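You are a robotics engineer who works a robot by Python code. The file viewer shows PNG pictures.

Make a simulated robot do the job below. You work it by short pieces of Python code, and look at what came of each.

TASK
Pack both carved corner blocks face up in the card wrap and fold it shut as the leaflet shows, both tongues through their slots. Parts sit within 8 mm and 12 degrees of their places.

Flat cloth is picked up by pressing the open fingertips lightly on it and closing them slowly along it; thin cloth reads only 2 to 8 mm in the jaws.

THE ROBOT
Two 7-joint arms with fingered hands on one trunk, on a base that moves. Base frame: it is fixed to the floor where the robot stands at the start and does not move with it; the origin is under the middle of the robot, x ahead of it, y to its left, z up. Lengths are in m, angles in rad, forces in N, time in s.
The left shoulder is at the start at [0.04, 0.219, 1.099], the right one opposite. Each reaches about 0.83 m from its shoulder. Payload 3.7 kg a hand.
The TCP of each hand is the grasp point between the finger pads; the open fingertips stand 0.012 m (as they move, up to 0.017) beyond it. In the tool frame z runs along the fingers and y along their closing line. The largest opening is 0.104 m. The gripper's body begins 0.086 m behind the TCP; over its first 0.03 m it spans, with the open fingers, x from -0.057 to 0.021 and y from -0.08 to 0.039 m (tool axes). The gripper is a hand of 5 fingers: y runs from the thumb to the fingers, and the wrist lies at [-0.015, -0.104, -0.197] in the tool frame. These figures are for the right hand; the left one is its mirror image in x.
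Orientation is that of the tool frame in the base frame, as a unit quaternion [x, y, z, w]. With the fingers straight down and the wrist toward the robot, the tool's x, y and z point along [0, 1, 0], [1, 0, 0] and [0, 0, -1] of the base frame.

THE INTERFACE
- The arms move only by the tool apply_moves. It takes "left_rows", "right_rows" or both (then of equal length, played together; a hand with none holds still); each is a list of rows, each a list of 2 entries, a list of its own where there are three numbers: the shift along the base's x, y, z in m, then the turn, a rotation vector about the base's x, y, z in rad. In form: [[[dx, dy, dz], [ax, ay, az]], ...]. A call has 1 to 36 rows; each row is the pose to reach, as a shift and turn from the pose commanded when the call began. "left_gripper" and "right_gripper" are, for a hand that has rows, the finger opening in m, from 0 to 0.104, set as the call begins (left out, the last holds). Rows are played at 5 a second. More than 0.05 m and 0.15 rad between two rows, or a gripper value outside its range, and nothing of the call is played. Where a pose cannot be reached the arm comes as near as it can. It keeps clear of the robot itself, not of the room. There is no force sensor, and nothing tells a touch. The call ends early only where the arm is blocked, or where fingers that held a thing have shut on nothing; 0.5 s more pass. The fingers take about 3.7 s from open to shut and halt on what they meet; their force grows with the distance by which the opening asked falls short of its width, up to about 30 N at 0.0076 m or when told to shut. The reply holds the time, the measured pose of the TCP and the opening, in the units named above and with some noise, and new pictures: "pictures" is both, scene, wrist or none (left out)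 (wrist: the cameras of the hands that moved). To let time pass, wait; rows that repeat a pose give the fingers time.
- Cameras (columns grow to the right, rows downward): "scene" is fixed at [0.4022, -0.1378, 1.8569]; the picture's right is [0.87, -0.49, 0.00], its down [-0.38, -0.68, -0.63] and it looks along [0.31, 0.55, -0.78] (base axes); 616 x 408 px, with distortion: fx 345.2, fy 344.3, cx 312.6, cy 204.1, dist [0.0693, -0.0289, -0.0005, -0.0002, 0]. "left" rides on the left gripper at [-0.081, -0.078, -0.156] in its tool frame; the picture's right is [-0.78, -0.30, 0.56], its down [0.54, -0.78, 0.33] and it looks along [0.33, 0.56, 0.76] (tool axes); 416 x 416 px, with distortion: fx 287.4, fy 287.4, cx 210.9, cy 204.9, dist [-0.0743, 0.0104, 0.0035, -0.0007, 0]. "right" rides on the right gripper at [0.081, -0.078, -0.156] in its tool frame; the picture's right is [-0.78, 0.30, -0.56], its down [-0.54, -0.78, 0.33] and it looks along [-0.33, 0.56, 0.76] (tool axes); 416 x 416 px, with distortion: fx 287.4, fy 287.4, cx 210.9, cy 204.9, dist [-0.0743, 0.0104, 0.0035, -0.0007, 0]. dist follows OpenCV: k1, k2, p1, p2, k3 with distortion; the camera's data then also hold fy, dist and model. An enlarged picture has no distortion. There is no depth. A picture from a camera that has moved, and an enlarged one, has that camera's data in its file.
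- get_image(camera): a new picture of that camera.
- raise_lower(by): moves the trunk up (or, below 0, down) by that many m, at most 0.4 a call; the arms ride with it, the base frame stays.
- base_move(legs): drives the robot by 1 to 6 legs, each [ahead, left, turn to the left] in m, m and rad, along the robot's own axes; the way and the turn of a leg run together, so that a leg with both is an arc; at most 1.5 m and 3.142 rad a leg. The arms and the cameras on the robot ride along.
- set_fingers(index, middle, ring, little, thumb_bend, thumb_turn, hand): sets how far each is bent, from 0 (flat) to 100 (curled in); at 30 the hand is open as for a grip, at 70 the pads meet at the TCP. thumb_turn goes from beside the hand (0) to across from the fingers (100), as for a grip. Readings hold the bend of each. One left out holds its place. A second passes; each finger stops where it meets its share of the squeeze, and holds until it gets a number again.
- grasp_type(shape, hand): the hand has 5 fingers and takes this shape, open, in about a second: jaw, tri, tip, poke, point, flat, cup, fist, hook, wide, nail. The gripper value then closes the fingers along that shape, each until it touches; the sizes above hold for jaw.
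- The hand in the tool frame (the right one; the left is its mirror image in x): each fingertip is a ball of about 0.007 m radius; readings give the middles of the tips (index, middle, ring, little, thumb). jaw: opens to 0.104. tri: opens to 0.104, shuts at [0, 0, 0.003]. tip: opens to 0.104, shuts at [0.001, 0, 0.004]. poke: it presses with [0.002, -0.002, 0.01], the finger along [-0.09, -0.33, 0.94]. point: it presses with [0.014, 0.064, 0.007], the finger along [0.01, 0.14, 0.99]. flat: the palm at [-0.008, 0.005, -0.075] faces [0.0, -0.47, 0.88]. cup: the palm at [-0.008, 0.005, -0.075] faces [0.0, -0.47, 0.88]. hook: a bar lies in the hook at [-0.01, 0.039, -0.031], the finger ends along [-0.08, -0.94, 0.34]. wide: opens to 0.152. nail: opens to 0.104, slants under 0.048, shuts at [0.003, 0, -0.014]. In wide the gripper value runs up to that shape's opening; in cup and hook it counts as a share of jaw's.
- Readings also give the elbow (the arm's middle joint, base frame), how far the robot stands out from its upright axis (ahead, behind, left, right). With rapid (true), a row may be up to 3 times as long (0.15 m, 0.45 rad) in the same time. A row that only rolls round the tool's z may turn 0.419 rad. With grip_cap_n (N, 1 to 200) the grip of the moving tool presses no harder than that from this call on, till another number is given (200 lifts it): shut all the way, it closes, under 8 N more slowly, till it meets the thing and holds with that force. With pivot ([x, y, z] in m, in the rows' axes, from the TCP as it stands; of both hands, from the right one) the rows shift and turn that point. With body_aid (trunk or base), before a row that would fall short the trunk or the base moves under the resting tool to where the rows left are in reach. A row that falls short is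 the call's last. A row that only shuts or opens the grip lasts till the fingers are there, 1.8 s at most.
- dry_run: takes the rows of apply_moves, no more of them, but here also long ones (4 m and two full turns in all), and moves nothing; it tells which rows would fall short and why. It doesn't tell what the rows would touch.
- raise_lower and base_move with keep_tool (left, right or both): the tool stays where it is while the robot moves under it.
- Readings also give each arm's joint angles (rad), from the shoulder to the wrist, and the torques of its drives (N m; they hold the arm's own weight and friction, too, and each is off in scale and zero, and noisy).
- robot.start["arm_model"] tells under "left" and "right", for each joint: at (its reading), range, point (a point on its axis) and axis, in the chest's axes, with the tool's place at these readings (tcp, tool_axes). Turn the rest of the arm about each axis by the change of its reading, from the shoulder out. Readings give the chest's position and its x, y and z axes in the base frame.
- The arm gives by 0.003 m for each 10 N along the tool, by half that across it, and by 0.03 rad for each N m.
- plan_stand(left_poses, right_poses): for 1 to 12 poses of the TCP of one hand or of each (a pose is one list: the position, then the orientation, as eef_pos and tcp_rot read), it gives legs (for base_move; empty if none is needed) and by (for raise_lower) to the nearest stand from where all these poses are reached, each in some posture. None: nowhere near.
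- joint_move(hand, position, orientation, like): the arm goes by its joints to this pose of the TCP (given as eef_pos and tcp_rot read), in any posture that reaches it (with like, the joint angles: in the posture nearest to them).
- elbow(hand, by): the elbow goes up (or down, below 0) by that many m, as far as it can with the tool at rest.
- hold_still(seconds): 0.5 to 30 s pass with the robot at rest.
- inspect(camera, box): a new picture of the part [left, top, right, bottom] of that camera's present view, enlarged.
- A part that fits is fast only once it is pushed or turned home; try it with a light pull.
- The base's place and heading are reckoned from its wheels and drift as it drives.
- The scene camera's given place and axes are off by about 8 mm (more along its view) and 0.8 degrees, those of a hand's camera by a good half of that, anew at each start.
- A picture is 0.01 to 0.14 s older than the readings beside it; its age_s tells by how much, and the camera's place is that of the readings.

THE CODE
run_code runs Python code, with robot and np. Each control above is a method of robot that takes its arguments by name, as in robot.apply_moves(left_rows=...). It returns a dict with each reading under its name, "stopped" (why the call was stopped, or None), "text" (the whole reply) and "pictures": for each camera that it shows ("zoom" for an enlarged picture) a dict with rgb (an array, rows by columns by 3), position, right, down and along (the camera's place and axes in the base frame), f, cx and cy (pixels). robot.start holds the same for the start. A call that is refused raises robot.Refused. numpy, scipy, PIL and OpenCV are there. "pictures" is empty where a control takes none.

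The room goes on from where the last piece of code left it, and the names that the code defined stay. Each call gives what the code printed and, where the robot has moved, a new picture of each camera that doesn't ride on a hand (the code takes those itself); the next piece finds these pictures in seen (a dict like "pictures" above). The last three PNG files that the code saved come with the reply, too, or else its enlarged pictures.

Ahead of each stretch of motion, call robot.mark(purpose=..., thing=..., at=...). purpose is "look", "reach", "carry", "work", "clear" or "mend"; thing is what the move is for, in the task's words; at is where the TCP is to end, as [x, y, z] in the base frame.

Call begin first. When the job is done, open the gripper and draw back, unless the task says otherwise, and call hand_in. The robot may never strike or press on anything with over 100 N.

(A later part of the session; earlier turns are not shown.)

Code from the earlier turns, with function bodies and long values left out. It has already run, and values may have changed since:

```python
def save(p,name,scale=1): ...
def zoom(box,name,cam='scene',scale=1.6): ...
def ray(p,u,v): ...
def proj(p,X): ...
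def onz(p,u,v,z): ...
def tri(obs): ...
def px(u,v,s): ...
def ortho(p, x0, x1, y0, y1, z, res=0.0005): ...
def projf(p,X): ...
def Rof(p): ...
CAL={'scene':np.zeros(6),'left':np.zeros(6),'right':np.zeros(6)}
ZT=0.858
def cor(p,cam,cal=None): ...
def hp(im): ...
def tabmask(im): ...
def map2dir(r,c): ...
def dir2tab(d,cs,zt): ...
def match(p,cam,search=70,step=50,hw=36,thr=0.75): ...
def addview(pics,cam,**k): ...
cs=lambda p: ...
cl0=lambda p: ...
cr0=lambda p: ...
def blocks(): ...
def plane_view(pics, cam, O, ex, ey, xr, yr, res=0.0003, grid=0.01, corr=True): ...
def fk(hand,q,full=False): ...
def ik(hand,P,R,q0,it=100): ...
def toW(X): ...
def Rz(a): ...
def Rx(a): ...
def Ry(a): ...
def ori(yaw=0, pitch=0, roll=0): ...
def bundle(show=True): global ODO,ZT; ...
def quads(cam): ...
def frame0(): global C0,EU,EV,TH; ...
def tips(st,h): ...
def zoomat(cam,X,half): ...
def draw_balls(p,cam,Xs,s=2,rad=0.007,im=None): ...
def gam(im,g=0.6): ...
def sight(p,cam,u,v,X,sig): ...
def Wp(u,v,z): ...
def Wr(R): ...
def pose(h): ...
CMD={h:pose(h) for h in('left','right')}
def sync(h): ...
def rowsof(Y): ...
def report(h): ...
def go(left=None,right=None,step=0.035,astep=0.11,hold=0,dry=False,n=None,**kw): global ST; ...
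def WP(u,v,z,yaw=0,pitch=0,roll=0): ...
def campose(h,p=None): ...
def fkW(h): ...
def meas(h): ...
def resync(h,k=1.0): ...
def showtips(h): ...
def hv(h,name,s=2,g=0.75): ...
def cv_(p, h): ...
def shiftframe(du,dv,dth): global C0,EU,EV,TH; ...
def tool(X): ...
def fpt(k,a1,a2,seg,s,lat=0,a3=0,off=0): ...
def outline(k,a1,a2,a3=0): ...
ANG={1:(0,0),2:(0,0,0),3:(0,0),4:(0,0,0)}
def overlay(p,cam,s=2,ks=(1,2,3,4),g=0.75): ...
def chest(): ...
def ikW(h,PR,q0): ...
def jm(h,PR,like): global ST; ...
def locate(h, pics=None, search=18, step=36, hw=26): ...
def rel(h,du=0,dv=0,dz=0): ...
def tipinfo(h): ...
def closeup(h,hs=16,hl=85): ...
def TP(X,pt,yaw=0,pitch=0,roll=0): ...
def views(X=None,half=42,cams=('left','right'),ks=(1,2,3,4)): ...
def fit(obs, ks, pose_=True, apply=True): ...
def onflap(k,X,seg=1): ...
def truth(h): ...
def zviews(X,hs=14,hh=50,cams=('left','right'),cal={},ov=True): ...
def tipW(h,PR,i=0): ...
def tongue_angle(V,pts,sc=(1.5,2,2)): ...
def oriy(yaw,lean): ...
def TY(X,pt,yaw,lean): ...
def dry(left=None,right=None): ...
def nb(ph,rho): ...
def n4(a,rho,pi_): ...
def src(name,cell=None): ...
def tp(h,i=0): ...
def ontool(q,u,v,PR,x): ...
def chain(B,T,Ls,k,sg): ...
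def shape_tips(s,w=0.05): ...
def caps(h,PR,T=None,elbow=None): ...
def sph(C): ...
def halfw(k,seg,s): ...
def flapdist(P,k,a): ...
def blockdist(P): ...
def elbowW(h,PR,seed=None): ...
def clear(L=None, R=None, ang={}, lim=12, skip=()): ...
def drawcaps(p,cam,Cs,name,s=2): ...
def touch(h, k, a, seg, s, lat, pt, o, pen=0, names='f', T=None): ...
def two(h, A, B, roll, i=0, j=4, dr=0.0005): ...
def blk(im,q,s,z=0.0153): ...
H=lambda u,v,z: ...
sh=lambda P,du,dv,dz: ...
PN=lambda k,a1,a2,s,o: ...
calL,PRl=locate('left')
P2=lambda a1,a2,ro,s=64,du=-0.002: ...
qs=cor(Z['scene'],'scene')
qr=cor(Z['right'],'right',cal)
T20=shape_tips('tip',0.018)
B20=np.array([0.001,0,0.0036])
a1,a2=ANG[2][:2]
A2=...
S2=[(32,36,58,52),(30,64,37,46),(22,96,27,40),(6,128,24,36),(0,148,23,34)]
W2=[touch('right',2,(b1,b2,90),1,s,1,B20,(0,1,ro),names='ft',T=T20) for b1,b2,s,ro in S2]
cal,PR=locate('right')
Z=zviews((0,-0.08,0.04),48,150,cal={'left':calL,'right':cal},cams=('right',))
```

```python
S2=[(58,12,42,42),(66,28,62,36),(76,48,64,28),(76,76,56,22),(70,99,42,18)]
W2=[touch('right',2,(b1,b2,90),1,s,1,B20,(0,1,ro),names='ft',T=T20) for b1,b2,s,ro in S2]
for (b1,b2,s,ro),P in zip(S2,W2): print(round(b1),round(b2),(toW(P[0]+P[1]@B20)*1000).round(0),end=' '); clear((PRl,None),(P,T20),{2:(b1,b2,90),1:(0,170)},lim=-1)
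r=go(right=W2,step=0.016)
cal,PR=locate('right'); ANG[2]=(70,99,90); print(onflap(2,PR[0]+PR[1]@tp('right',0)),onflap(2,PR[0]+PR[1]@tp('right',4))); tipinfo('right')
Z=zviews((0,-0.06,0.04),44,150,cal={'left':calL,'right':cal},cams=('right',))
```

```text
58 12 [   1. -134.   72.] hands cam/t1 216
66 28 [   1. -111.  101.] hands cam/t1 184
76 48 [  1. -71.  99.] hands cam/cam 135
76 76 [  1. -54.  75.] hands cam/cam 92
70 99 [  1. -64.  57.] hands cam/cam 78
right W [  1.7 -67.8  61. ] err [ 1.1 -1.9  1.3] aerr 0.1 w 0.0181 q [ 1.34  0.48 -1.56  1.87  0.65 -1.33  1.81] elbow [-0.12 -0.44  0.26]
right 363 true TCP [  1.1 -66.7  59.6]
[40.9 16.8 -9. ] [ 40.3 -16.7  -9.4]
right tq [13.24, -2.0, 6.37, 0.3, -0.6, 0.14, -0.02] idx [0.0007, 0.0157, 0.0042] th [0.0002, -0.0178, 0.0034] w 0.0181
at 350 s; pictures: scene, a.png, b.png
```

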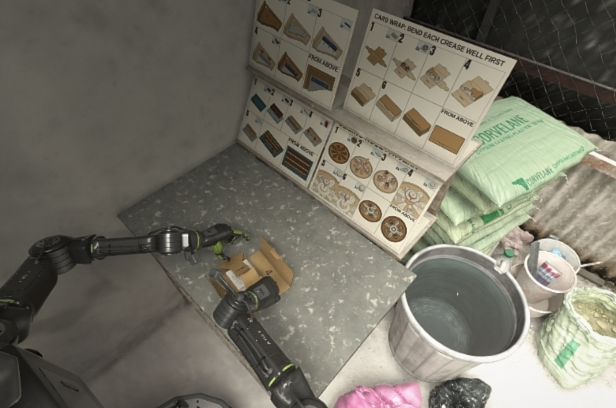

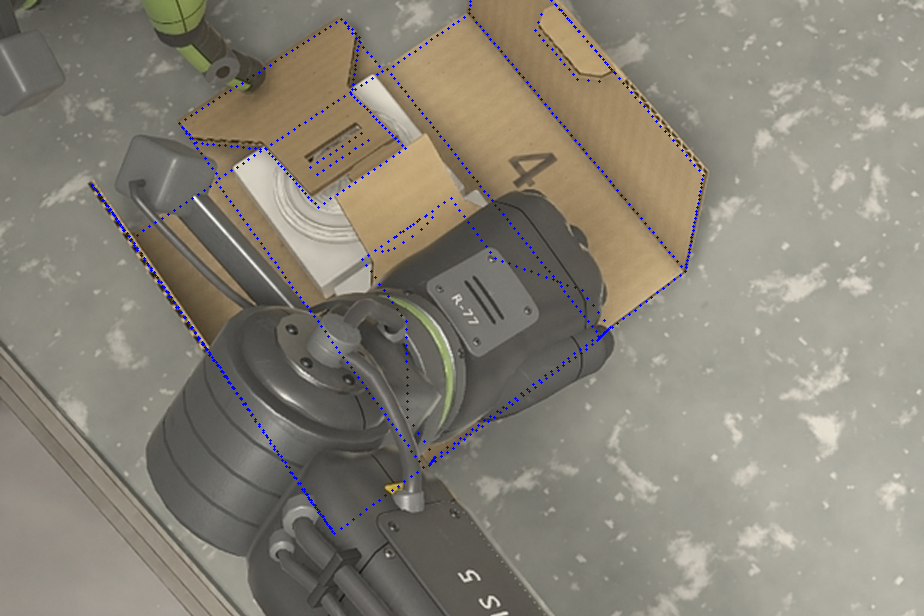

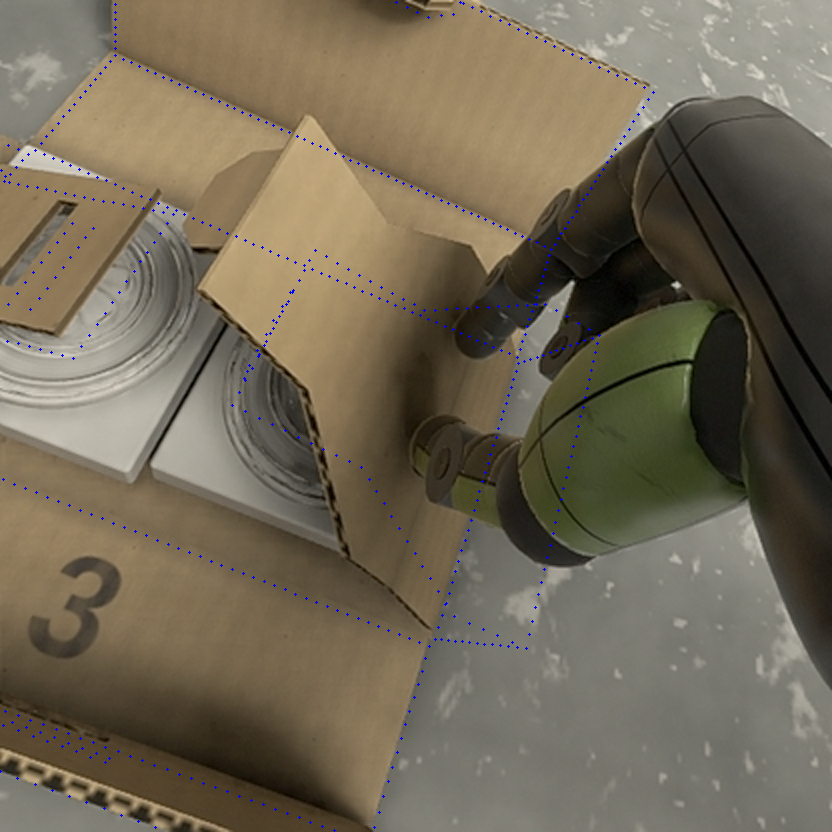

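```python
qs=cor(Z['scene'],'scene'); qr=cor(Z['right'],'right',cal)
ANG[2]=(115,30,90)
x=fit([(qr,2,306,115,2,1,88.5,23.2,-1.1),(qr,2,201,288,2,1,88.5,-23.2,-1.1),(qr,2,387,221,2,1,55,23.2,-1.1),(qr,2,308,385,2,1,55,-23.2,-1.1),(qr,2,471,246,2,1,20.5,45.4,-1.1),(qr,2,348,552,2,1,20.5,-45.4,-1.1),(qr,2,431,629,2,0,0,-45.4,-1.1),(qs,1.5,421,133,2,1,88.5,23.2,-1.1),(qs,1.5,334,198,2,1,88.5,-23.2,-1.1),(qs,1.5,685,270,4,1,0,-88.4,1.1),(qs,1.5,91,184,3,1,59.4,-88.4,0),(qr,2,113,54,4,1,1,88.4,1.1),(qr,2,185,226,2,2,15.7,-7.2,-1.1),(qr,2,216,175,2,2,15.7,7.2,-1.1)],[2])
print(onflap(2,PR[0]+PR[1]@tp('right',0)),onflap(2,PR[0]+PR[1]@tp('right',4)))
for nm,(u,v) in [('R near left',(149,462)),('L near right',(126,473)),('L far left',(26,145))]: print(nm,(toW(onz(qr,*px(u,v,2),ZT+0.0153))*1000).round(1))
```

```text
shift [1.66 1.97 0.13] {2: [120.5, 11.7, 90.1]} res mm [2.  1.7 1.5 1.6 1.2 1.1 1.  4.2 2.3 1.8 2.  1.9 1.4 0.9]
frame [0.4708 0.3722 0.8385] 8.638004789376707
[ 16.   15.  -11.9] [ 15.8 -18.5 -12.4]
R near left [-34.5  -0.1  15.3]
L near right [-39.1   3.7  15.3]
L far left [38.9 81.7 15.3]
at 350 s; pictures: none, as the robot has not moved
```

```python
PKr=np.array([0.003,-0.003,0.002])
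Rr=[TP([0,-0.100,0.066],B20,0,8,28),TP([0,-0.140,0.072],B20,0,22,42),TP([0.002,-0.175,0.088],B20,0,32,48)]
dry(right=Rr)
robot.mark(purpose='mend',thing='flap 2',at=list(Rr[-1][0]))
r=go(right=Rr,step=0.02)
ST=robot.grasp_type(shape='poke',hand='right')
cal,PR=locate('right'); calL,PRl=locate('left'); ANG[2]=(59,0,90); tipinfo('right'); tipinfo('left'); print(tipW('left',PRl,4))
Z=zviews((0,-0.06,0.04),48,170,cal={'left':calL,'right':cal},cams=('right',))
```

```text
every row is in reach
STOPPED stopped in row 4 (right hand): the held thing left the tool; the commanded pose is now the measured one
right W [  -0.7 -121.5   72.8] err [ -9.2  55.7 -16.5] aerr 21.6 w 0.0165 q [ 1.15  0.75 -1.54  2.14  0.16 -1.21  2.14] elbow [-0.16 -0.52  0.22]
right 335 true TCP [  -1.4 -123.9   71.8]
left 124 true TCP [ 29.6 122.1  39. ]
right tq [12.78, -2.25, 6.85, 3.45, -0.95, 1.17, -0.37] idx [0.0024, 0.0039, 0.0043] th [0.0121, 0.0004, -0.0393] w 0.0
left tq [9.12, 3.64, 6.5, 2.67, -0.29, 0.53, 0.01] idx [0.0006, 0.0458, 0.0035] th [-0.002, -0.0459, 0.0024] w 0.0777
[-12.9 115.2  22.8]
at 354 s; pictures: scene, a.png, b.png
```

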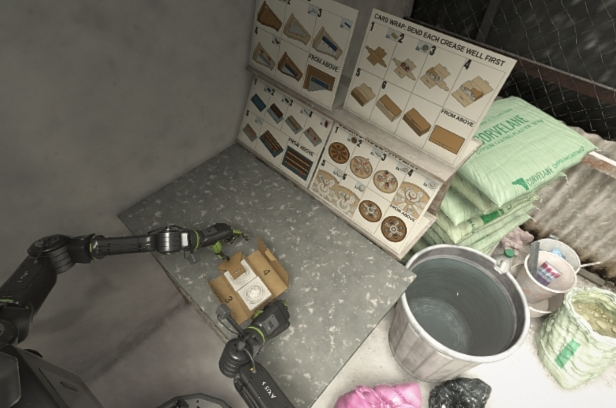

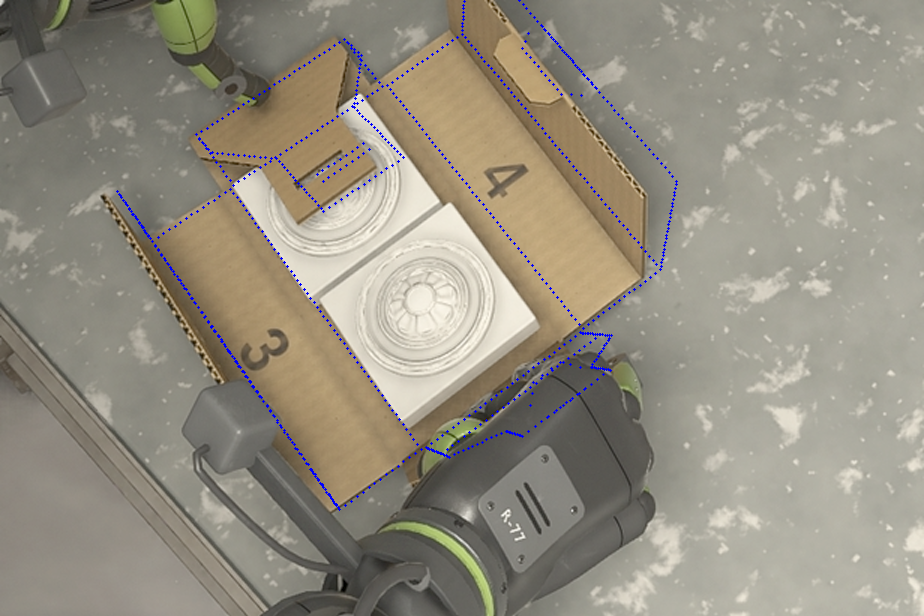

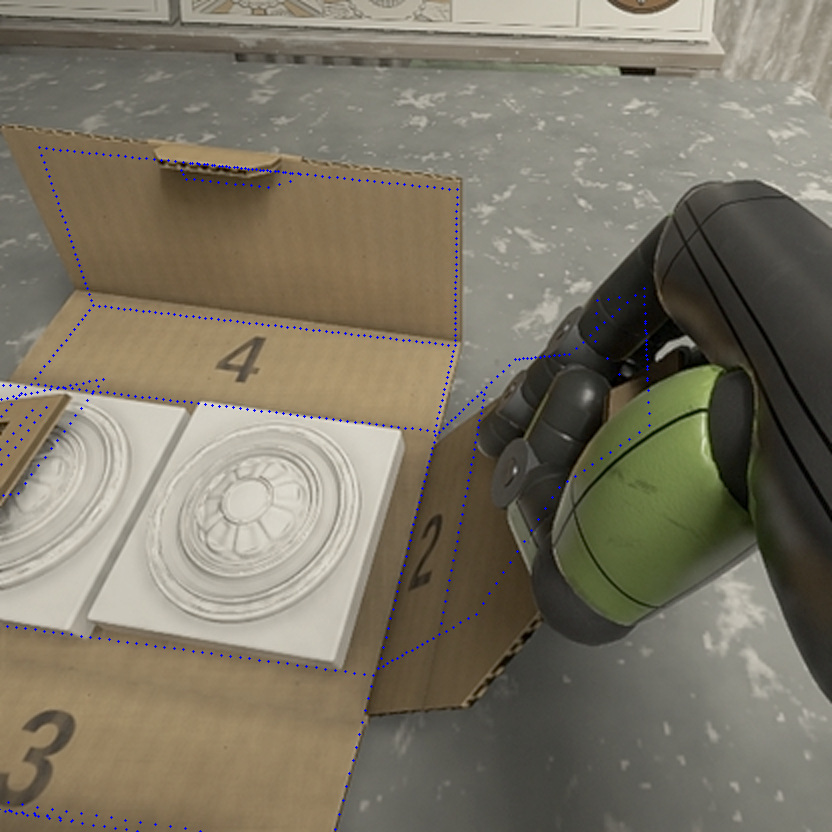

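```python
print(ST['right_fingertips'],ST['right_bend'])
p=zoomat('right',PR[0]+PR[1]@np.array([0,0,-0.03]),70); save(gam(p['rgb'],0.55),'a.png',2)
p=robot.get_image(camera='left')['pictures']['left']; save(gam(p['rgb'],0.7),'b.png',2)
S=zoomat('scene',Wp(0,-0.06,0.04),64); save(overlay(S,'scene',2),'c.png')
```

```text
[[0.0024, 0.0039, 0.0043], [-0.0094, -0.003, -0.0399], [-0.0252, -0.0068, -0.05], [-0.0369, -0.0082, -0.0564], [0.0121, 0.0004, -0.0393]] [68.0, 89.0, 92.0, 92.0, 100.0, 92.0]
at 354 s; pictures: a.png, b.png, c.png
```

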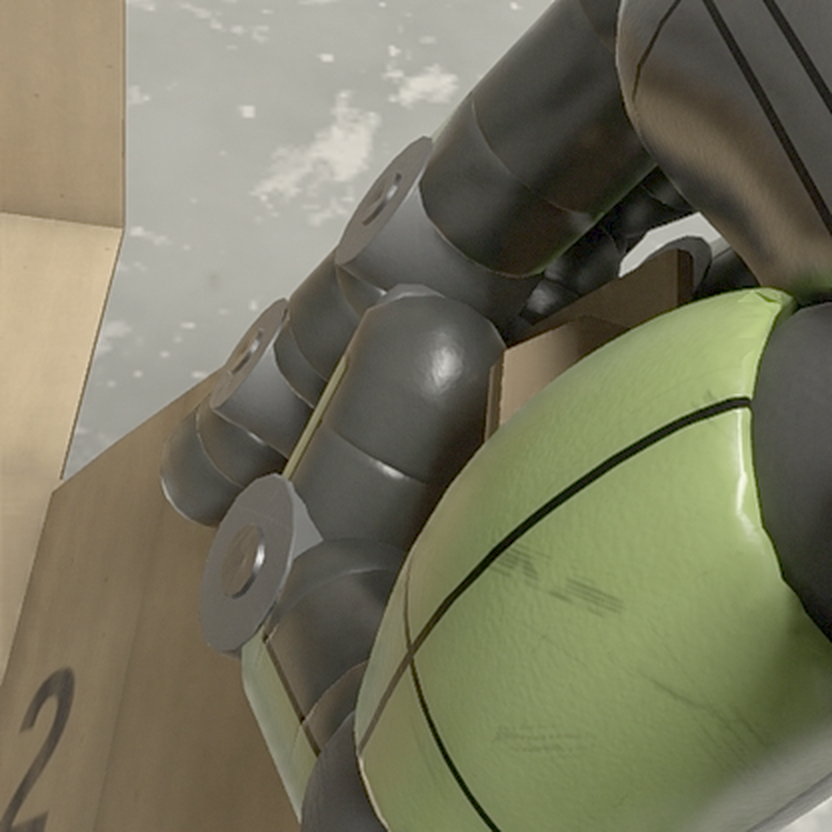

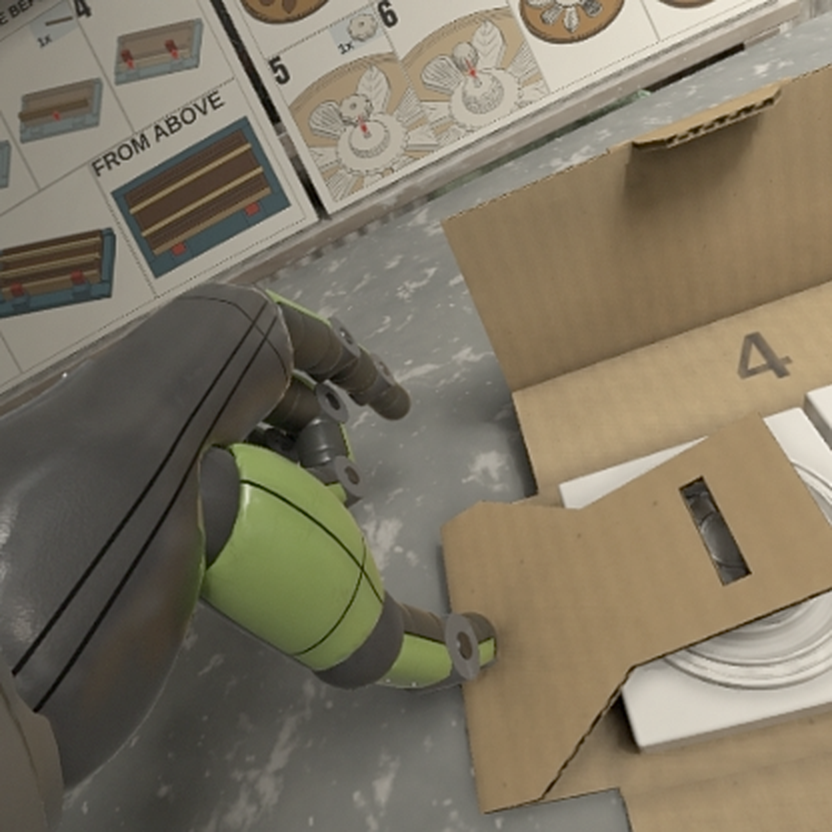

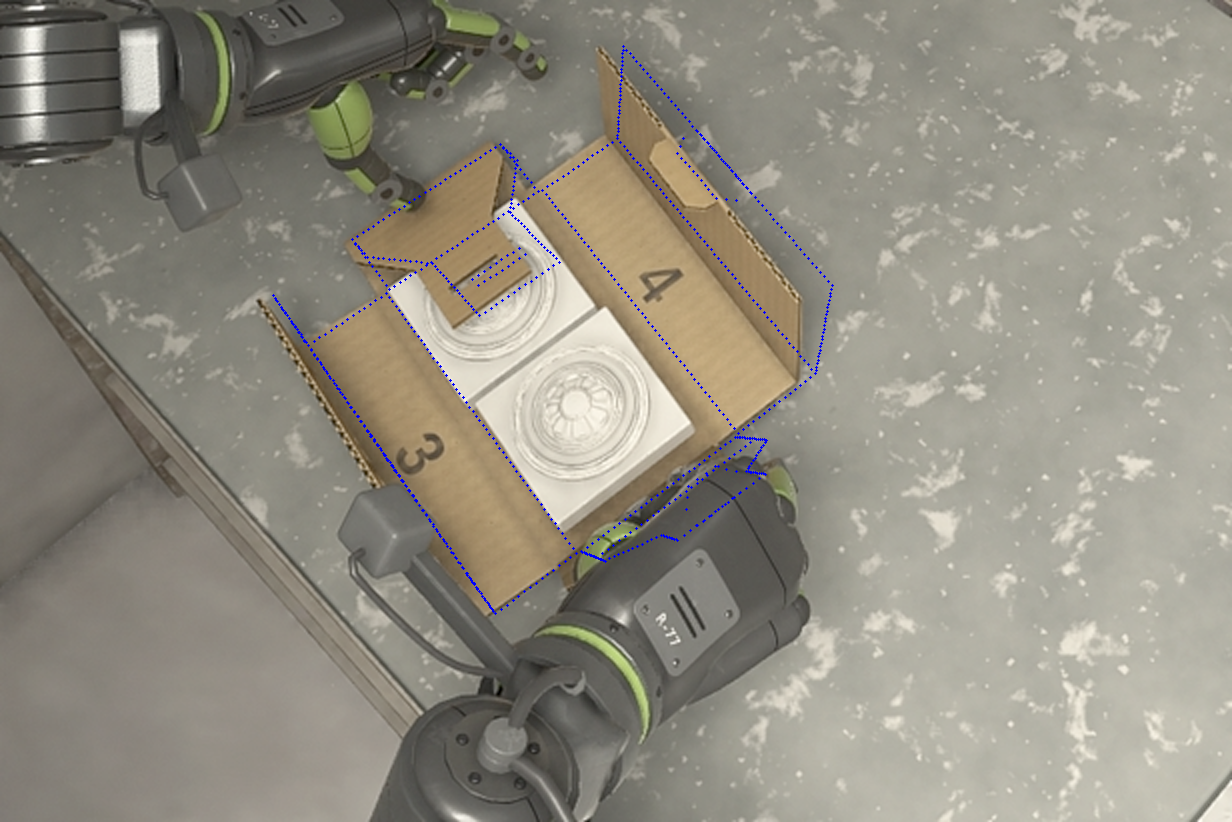

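```python
ST=robot.grasp_type(shape='jaw',hand='right')
cal,PR=locate('right'); calL,PRl=locate('left'); tipinfo('right'); tipinfo('left'); print(tipW('left',PRl,4))
Z=zviews((0,-0.06,0.04),52,200,cal={'left':calL,'right':cal},cams=('right',))
pl=robot.get_image(camera='left')['pictures']['left']; k=CAL['left']; CAL['left']=calL; save(overlay(pl,'left',2),'c.png'); CAL['left']=k
```

```text
right 345 true TCP [  -1.5 -121.1   70.9]
left 190 true TCP [ 30.4 122.1  36.1]
right tq [11.83, 0.83, 6.67, 1.76, -1.17, 0.16, -0.07] idx [0.0051, 0.053, 0.0041] th [-0.0001, -0.0559, 0.0032] w 0.0968
left tq [9.2, 3.68, 7.37, 2.8, -0.49, 1.07, 0.09] idx [0.0006, 0.0458, 0.0035] th [0.0006, -0.0432, 0.0033] w 0.0738
[ -9.1 117.6  19. ]
at 355 s; pictures: scene, a.png, b.png, c.png
```

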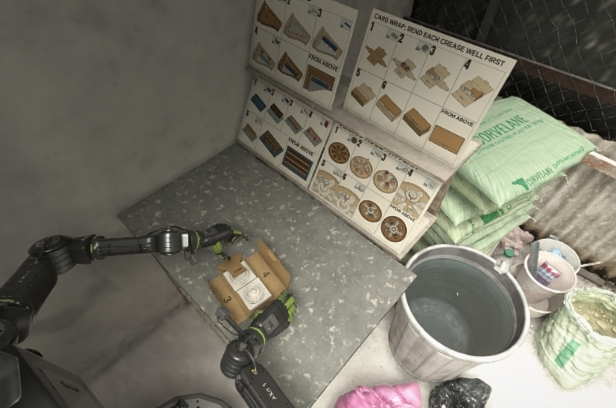

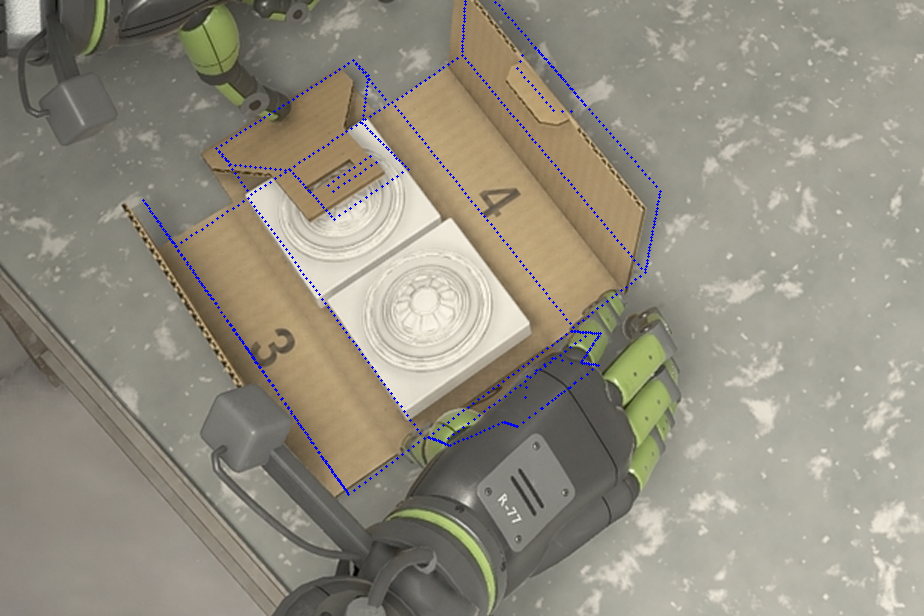

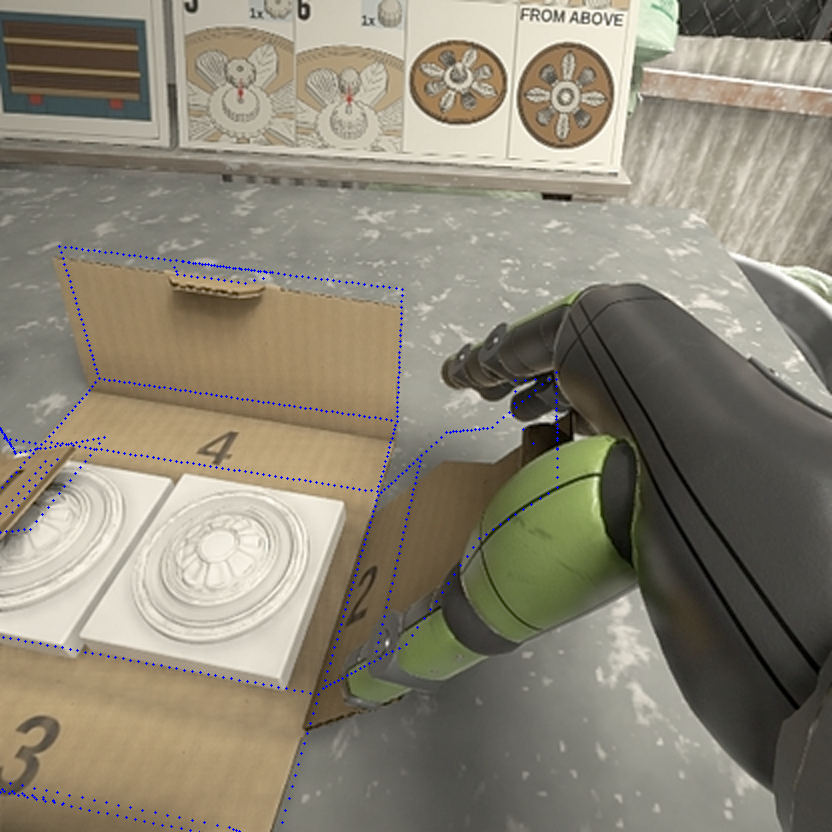

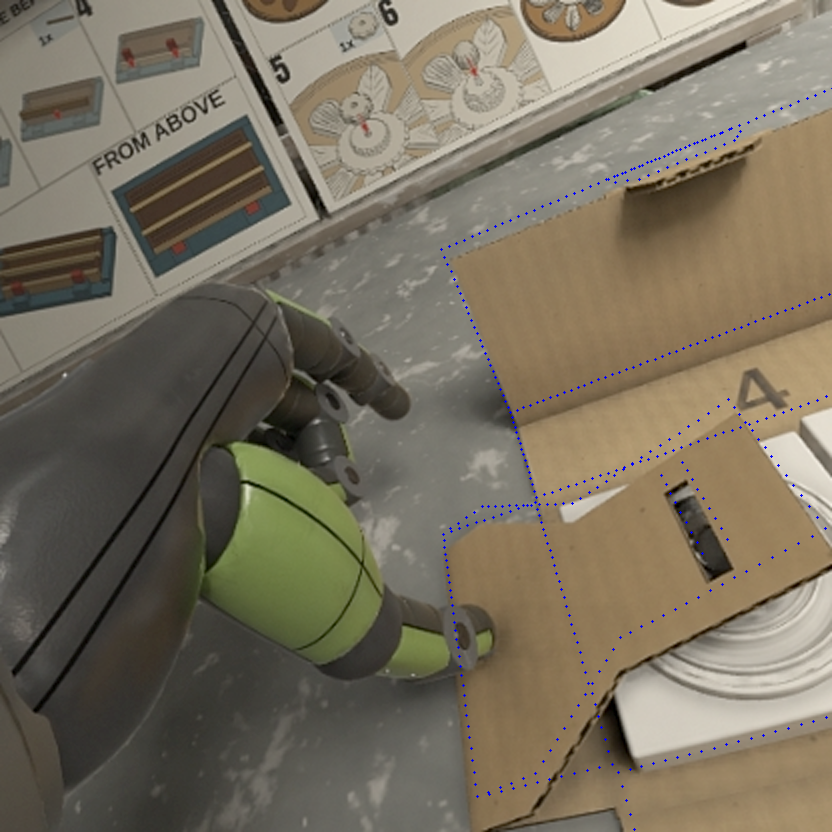

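```python
qs=cor(Z['scene'],'scene'); qr=cor(Z['right'],'right',cal); ql=cor(pl,'left',calL)
ANG[2]=(55,0,90)
x=fit([(qs,1.5,336,496,3,1,0,88.4,0),(qs,1.5,124,205,3,1,59.4,-88.4,0),(qs,1.5,645,206,4,1,77.2,-88.4,0),(qr,2,393,438,4,1,1,-88.4,1.1),(qr,2,93,391,4,1,1,88.4,1.1),(qr,2,305,728,2,0,0,-45.4,0),(ql,2,521,426,4,1,1,88.4,1.1),(ql,2,449,547,1,1,0,-45.4,-1.1),(ql,2,617,672,1,1,55,23.2,-1.1),(ql,2,746,423,1,1,111,-23.2,-1.1),(qs,1.5,203,157,1,1,0,45.4,-1.1),(qs,1.5,310,219,1,1,111,23.2,-1.1)],[1])
print(onflap(1,PRl[0]+PRl[1]@tp('left',4))); clear(None,(PR,None),lim=15)
sync('right'); R0=CMD['right']
Rr=[sh(R0,-0.004,-0.022,0.016),sh(R0,-0.004,-0.062,0.020),TP([0.006,-0.205,0.095],PKr,0,35,48)]
for P in Rr: clear(None,(P,None),lim=15)
dry(right=Rr)
```

```text
shift [-10.22   0.4   -1.12] {1: [-4.2, 158.9]} res mm [7.1 1.4 1.1 1.2 2.4 2.5 2.2 2.1 1.2 3.3 1.2 2.4]
frame [0.4606 0.3711 0.8385] 7.522063401800897
[ 17.6   1.2 -14.4]
R-F2: f10 15,t0 10,t1 13,t2 4
R-F2: t2 8


every row is in reach
at 355 s; pictures: scene
```

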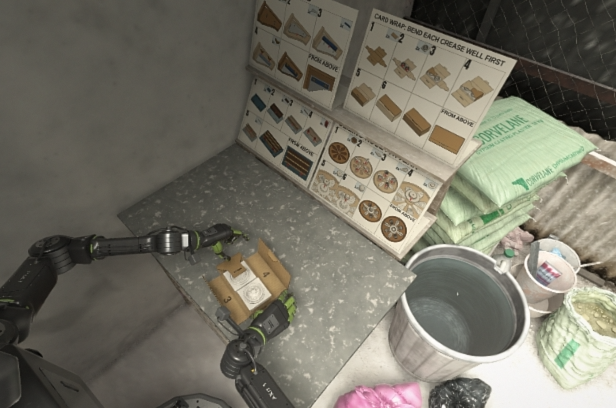

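```python
r=go(right=Rr,step=0.025)
if not r['stopped']:
    ST=robot.grasp_type(shape='poke',hand='right')
cal,PR=locate('right'); tipinfo('right')
Z=zviews((0,-0.05,0.04),50,190,cal={'left':calL,'right':cal},cams=('right',))
```

```text
right W [   8.5 -210.6   95.7] err [ 1.3 -0.9  0.7] aerr 0.2 w 0.1024 q [ 0.87  0.96 -1.5   2.31 -0.45 -1.35  2.5 ] elbow [-0.2  -0.59  0.19]
right 366 true TCP [   7.  -211.4   94.7]
right tq [9.05, 2.94, 5.94, 3.3, -1.18, -0.14, -0.01] idx [0.0011, 0.0044, 0.0046] th [0.0105, 0.0006, -0.0366] w 0.0
at 359 s; pictures: scene, a.png, b.png
```

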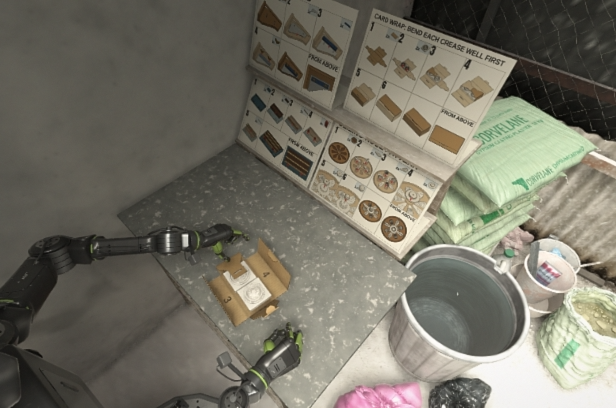

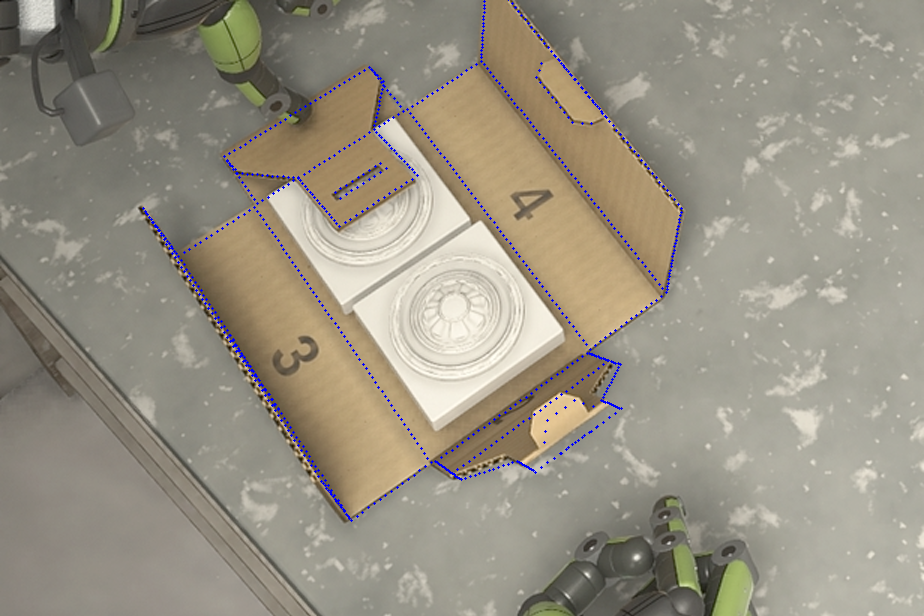

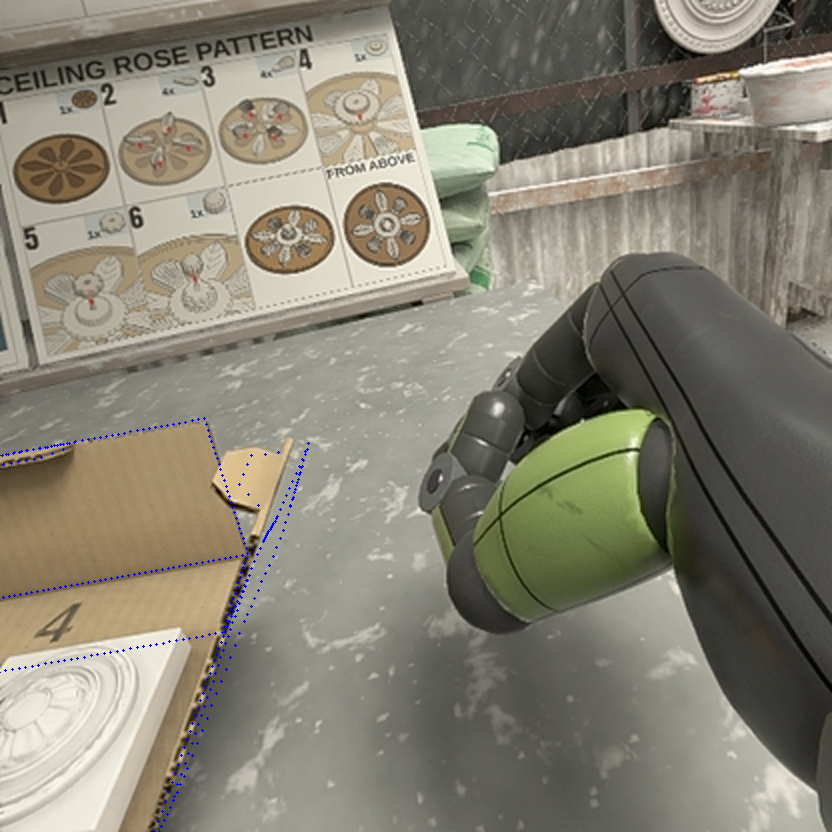

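```python
qs=cor(Z['scene'],'scene'); qr=cor(Z['right'],'right',cal)
x=fit([(qs,1.5,346,522,3,1,0,88.4,0),(qs,1.5,141,209,3,1,59.4,-88.4,0),(qs,1.5,682,210,4,1,77.2,-88.4,0),(qs,1.5,665,296,4,1,0,-88.4,0),(qs,1.5,524,462,2,1,88.5,-23.2,0),(qs,1.5,606,403,2,1,88.5,23.2,0),(qr,2,289,440,2,1,88.5,23.2,0),(qr,2,254,538,2,1,88.5,-23.2,0),(qs,1.5,456,476,2,1,20.5,-45.4,0),(qs,1.5,615,364,2,1,20.5,45.4,0),(qs,1.5,223,158,1,1,0,45.4,-1.1)],[2])
pr=tp('right')
S2=[(58,1,80,38,52),(76,7,79,38,42),(94,18,78,38,30),(105,40,76,38,22),(100,66,68,38,18),(75,93,50,38,18),(42,122,32,38,20),(3,146,24,38,22)]
W2=[TP(fpt(2,b1,b2,1,s,-3,0,-7.5),pr,4,p,ro) for b1,b2,s,p,ro in S2]
for (b1,b2,s,p,ro),P in zip(S2,W2): print(round(b1),round(b2),tipW('right',P,0),end=' '); clear((PRl,None),(P,None),{2:(b1,b2,90),1:(0,155)},lim=4)
dry(right=W2)
```

```text
shift [-1.31 -0.59 -0.3 ] {2: [57.0, 1.5, 90.0]} res mm [0.8 0.4 2.  0.3 0.4 2.3 0.5 0.2 1.  0.4 1.1]
frame [0.4594 0.3703 0.8385] 7.2219456990061195
58 1 [  -3.  -158.4  100.3] L-F1: t2 2 | R-F2: f02 -1 | hands cam/t0 213
76 7 [  -3.  -116.2  118.1] L-F1: t2 2 | R-F2: f02 -1 | hands cam/t0 165
94 18 [ -3.  -64.2 116.8] L-F1: t2 2 | R-F2: f02 -1 | hands cam/cam 101
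105 40 [ -3.  -20.8  90.2] L-F1: t2 2 | R-F2: f02 -1 | hands cam/cam 56
100 66 [ -3.  -18.1  64.9] L-F1: t2 2 | R-F2: f02 -1 | hands cam/cam 52
75 93 [ -3.  -52.5  58.2] L-F1: t2 2 | R-table: fore -1 | R-F2: f02 -1 | hands cam/cam 72
42 122 [ -3.  -90.8  44.4] L-F1: t2 2 | R-table: fore -2 | R-F2: f02 -1 | hands cam/cam 105
3 146 [  -3.  -113.1   22.1] L-F1: t2 2 | R-table: fore -0 | R-F2: f02 -1 | hands cam/cam 132
every row is in reach
at 359 s; pictures: scene
```

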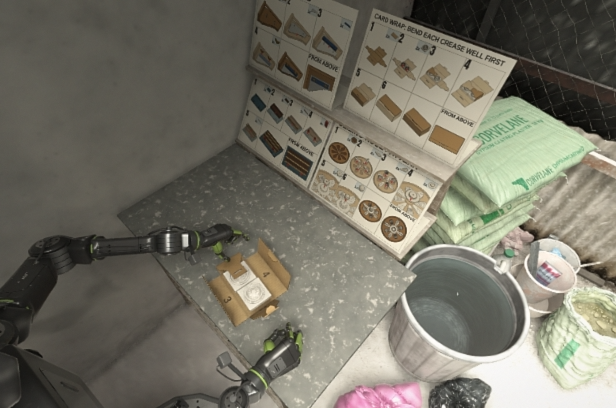

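```python
robot.mark(purpose='work',thing='outer crease of flap 2',at=list(W2[-1][0]))
r=go(right=W2[:5],step=0.018)
cal,PR=locate('right'); ANG[2]=(100,66,90); print(onflap(2,PR[0]+PR[1]@tp('right',0))); tipinfo('right')
Z=zviews((0,-0.03,0.04),44,150,cal={'left':calL,'right':cal})
```

```text
right W [ -9.3 -20.   65.6] err [-0.1 -0.2  0.2] aerr 0.4 w 0.0 q [ 1.03  0.2  -1.63  1.85 -0.31 -1.75  1.95] elbow [-0.13 -0.36  0.16]
right 38 true TCP [-10.5 -19.3  63. ]
[68.8 -8.5 -3.8]
right tq [11.86, -1.77, 5.48, 2.0, -1.02, -0.12, -0.01] idx [0.0022, 0.0004, 0.0031] th [0.0058, -0.0028, -0.0408] w 0.0
at 362 s; pictures: scene, a.png, b.png, c.png
```

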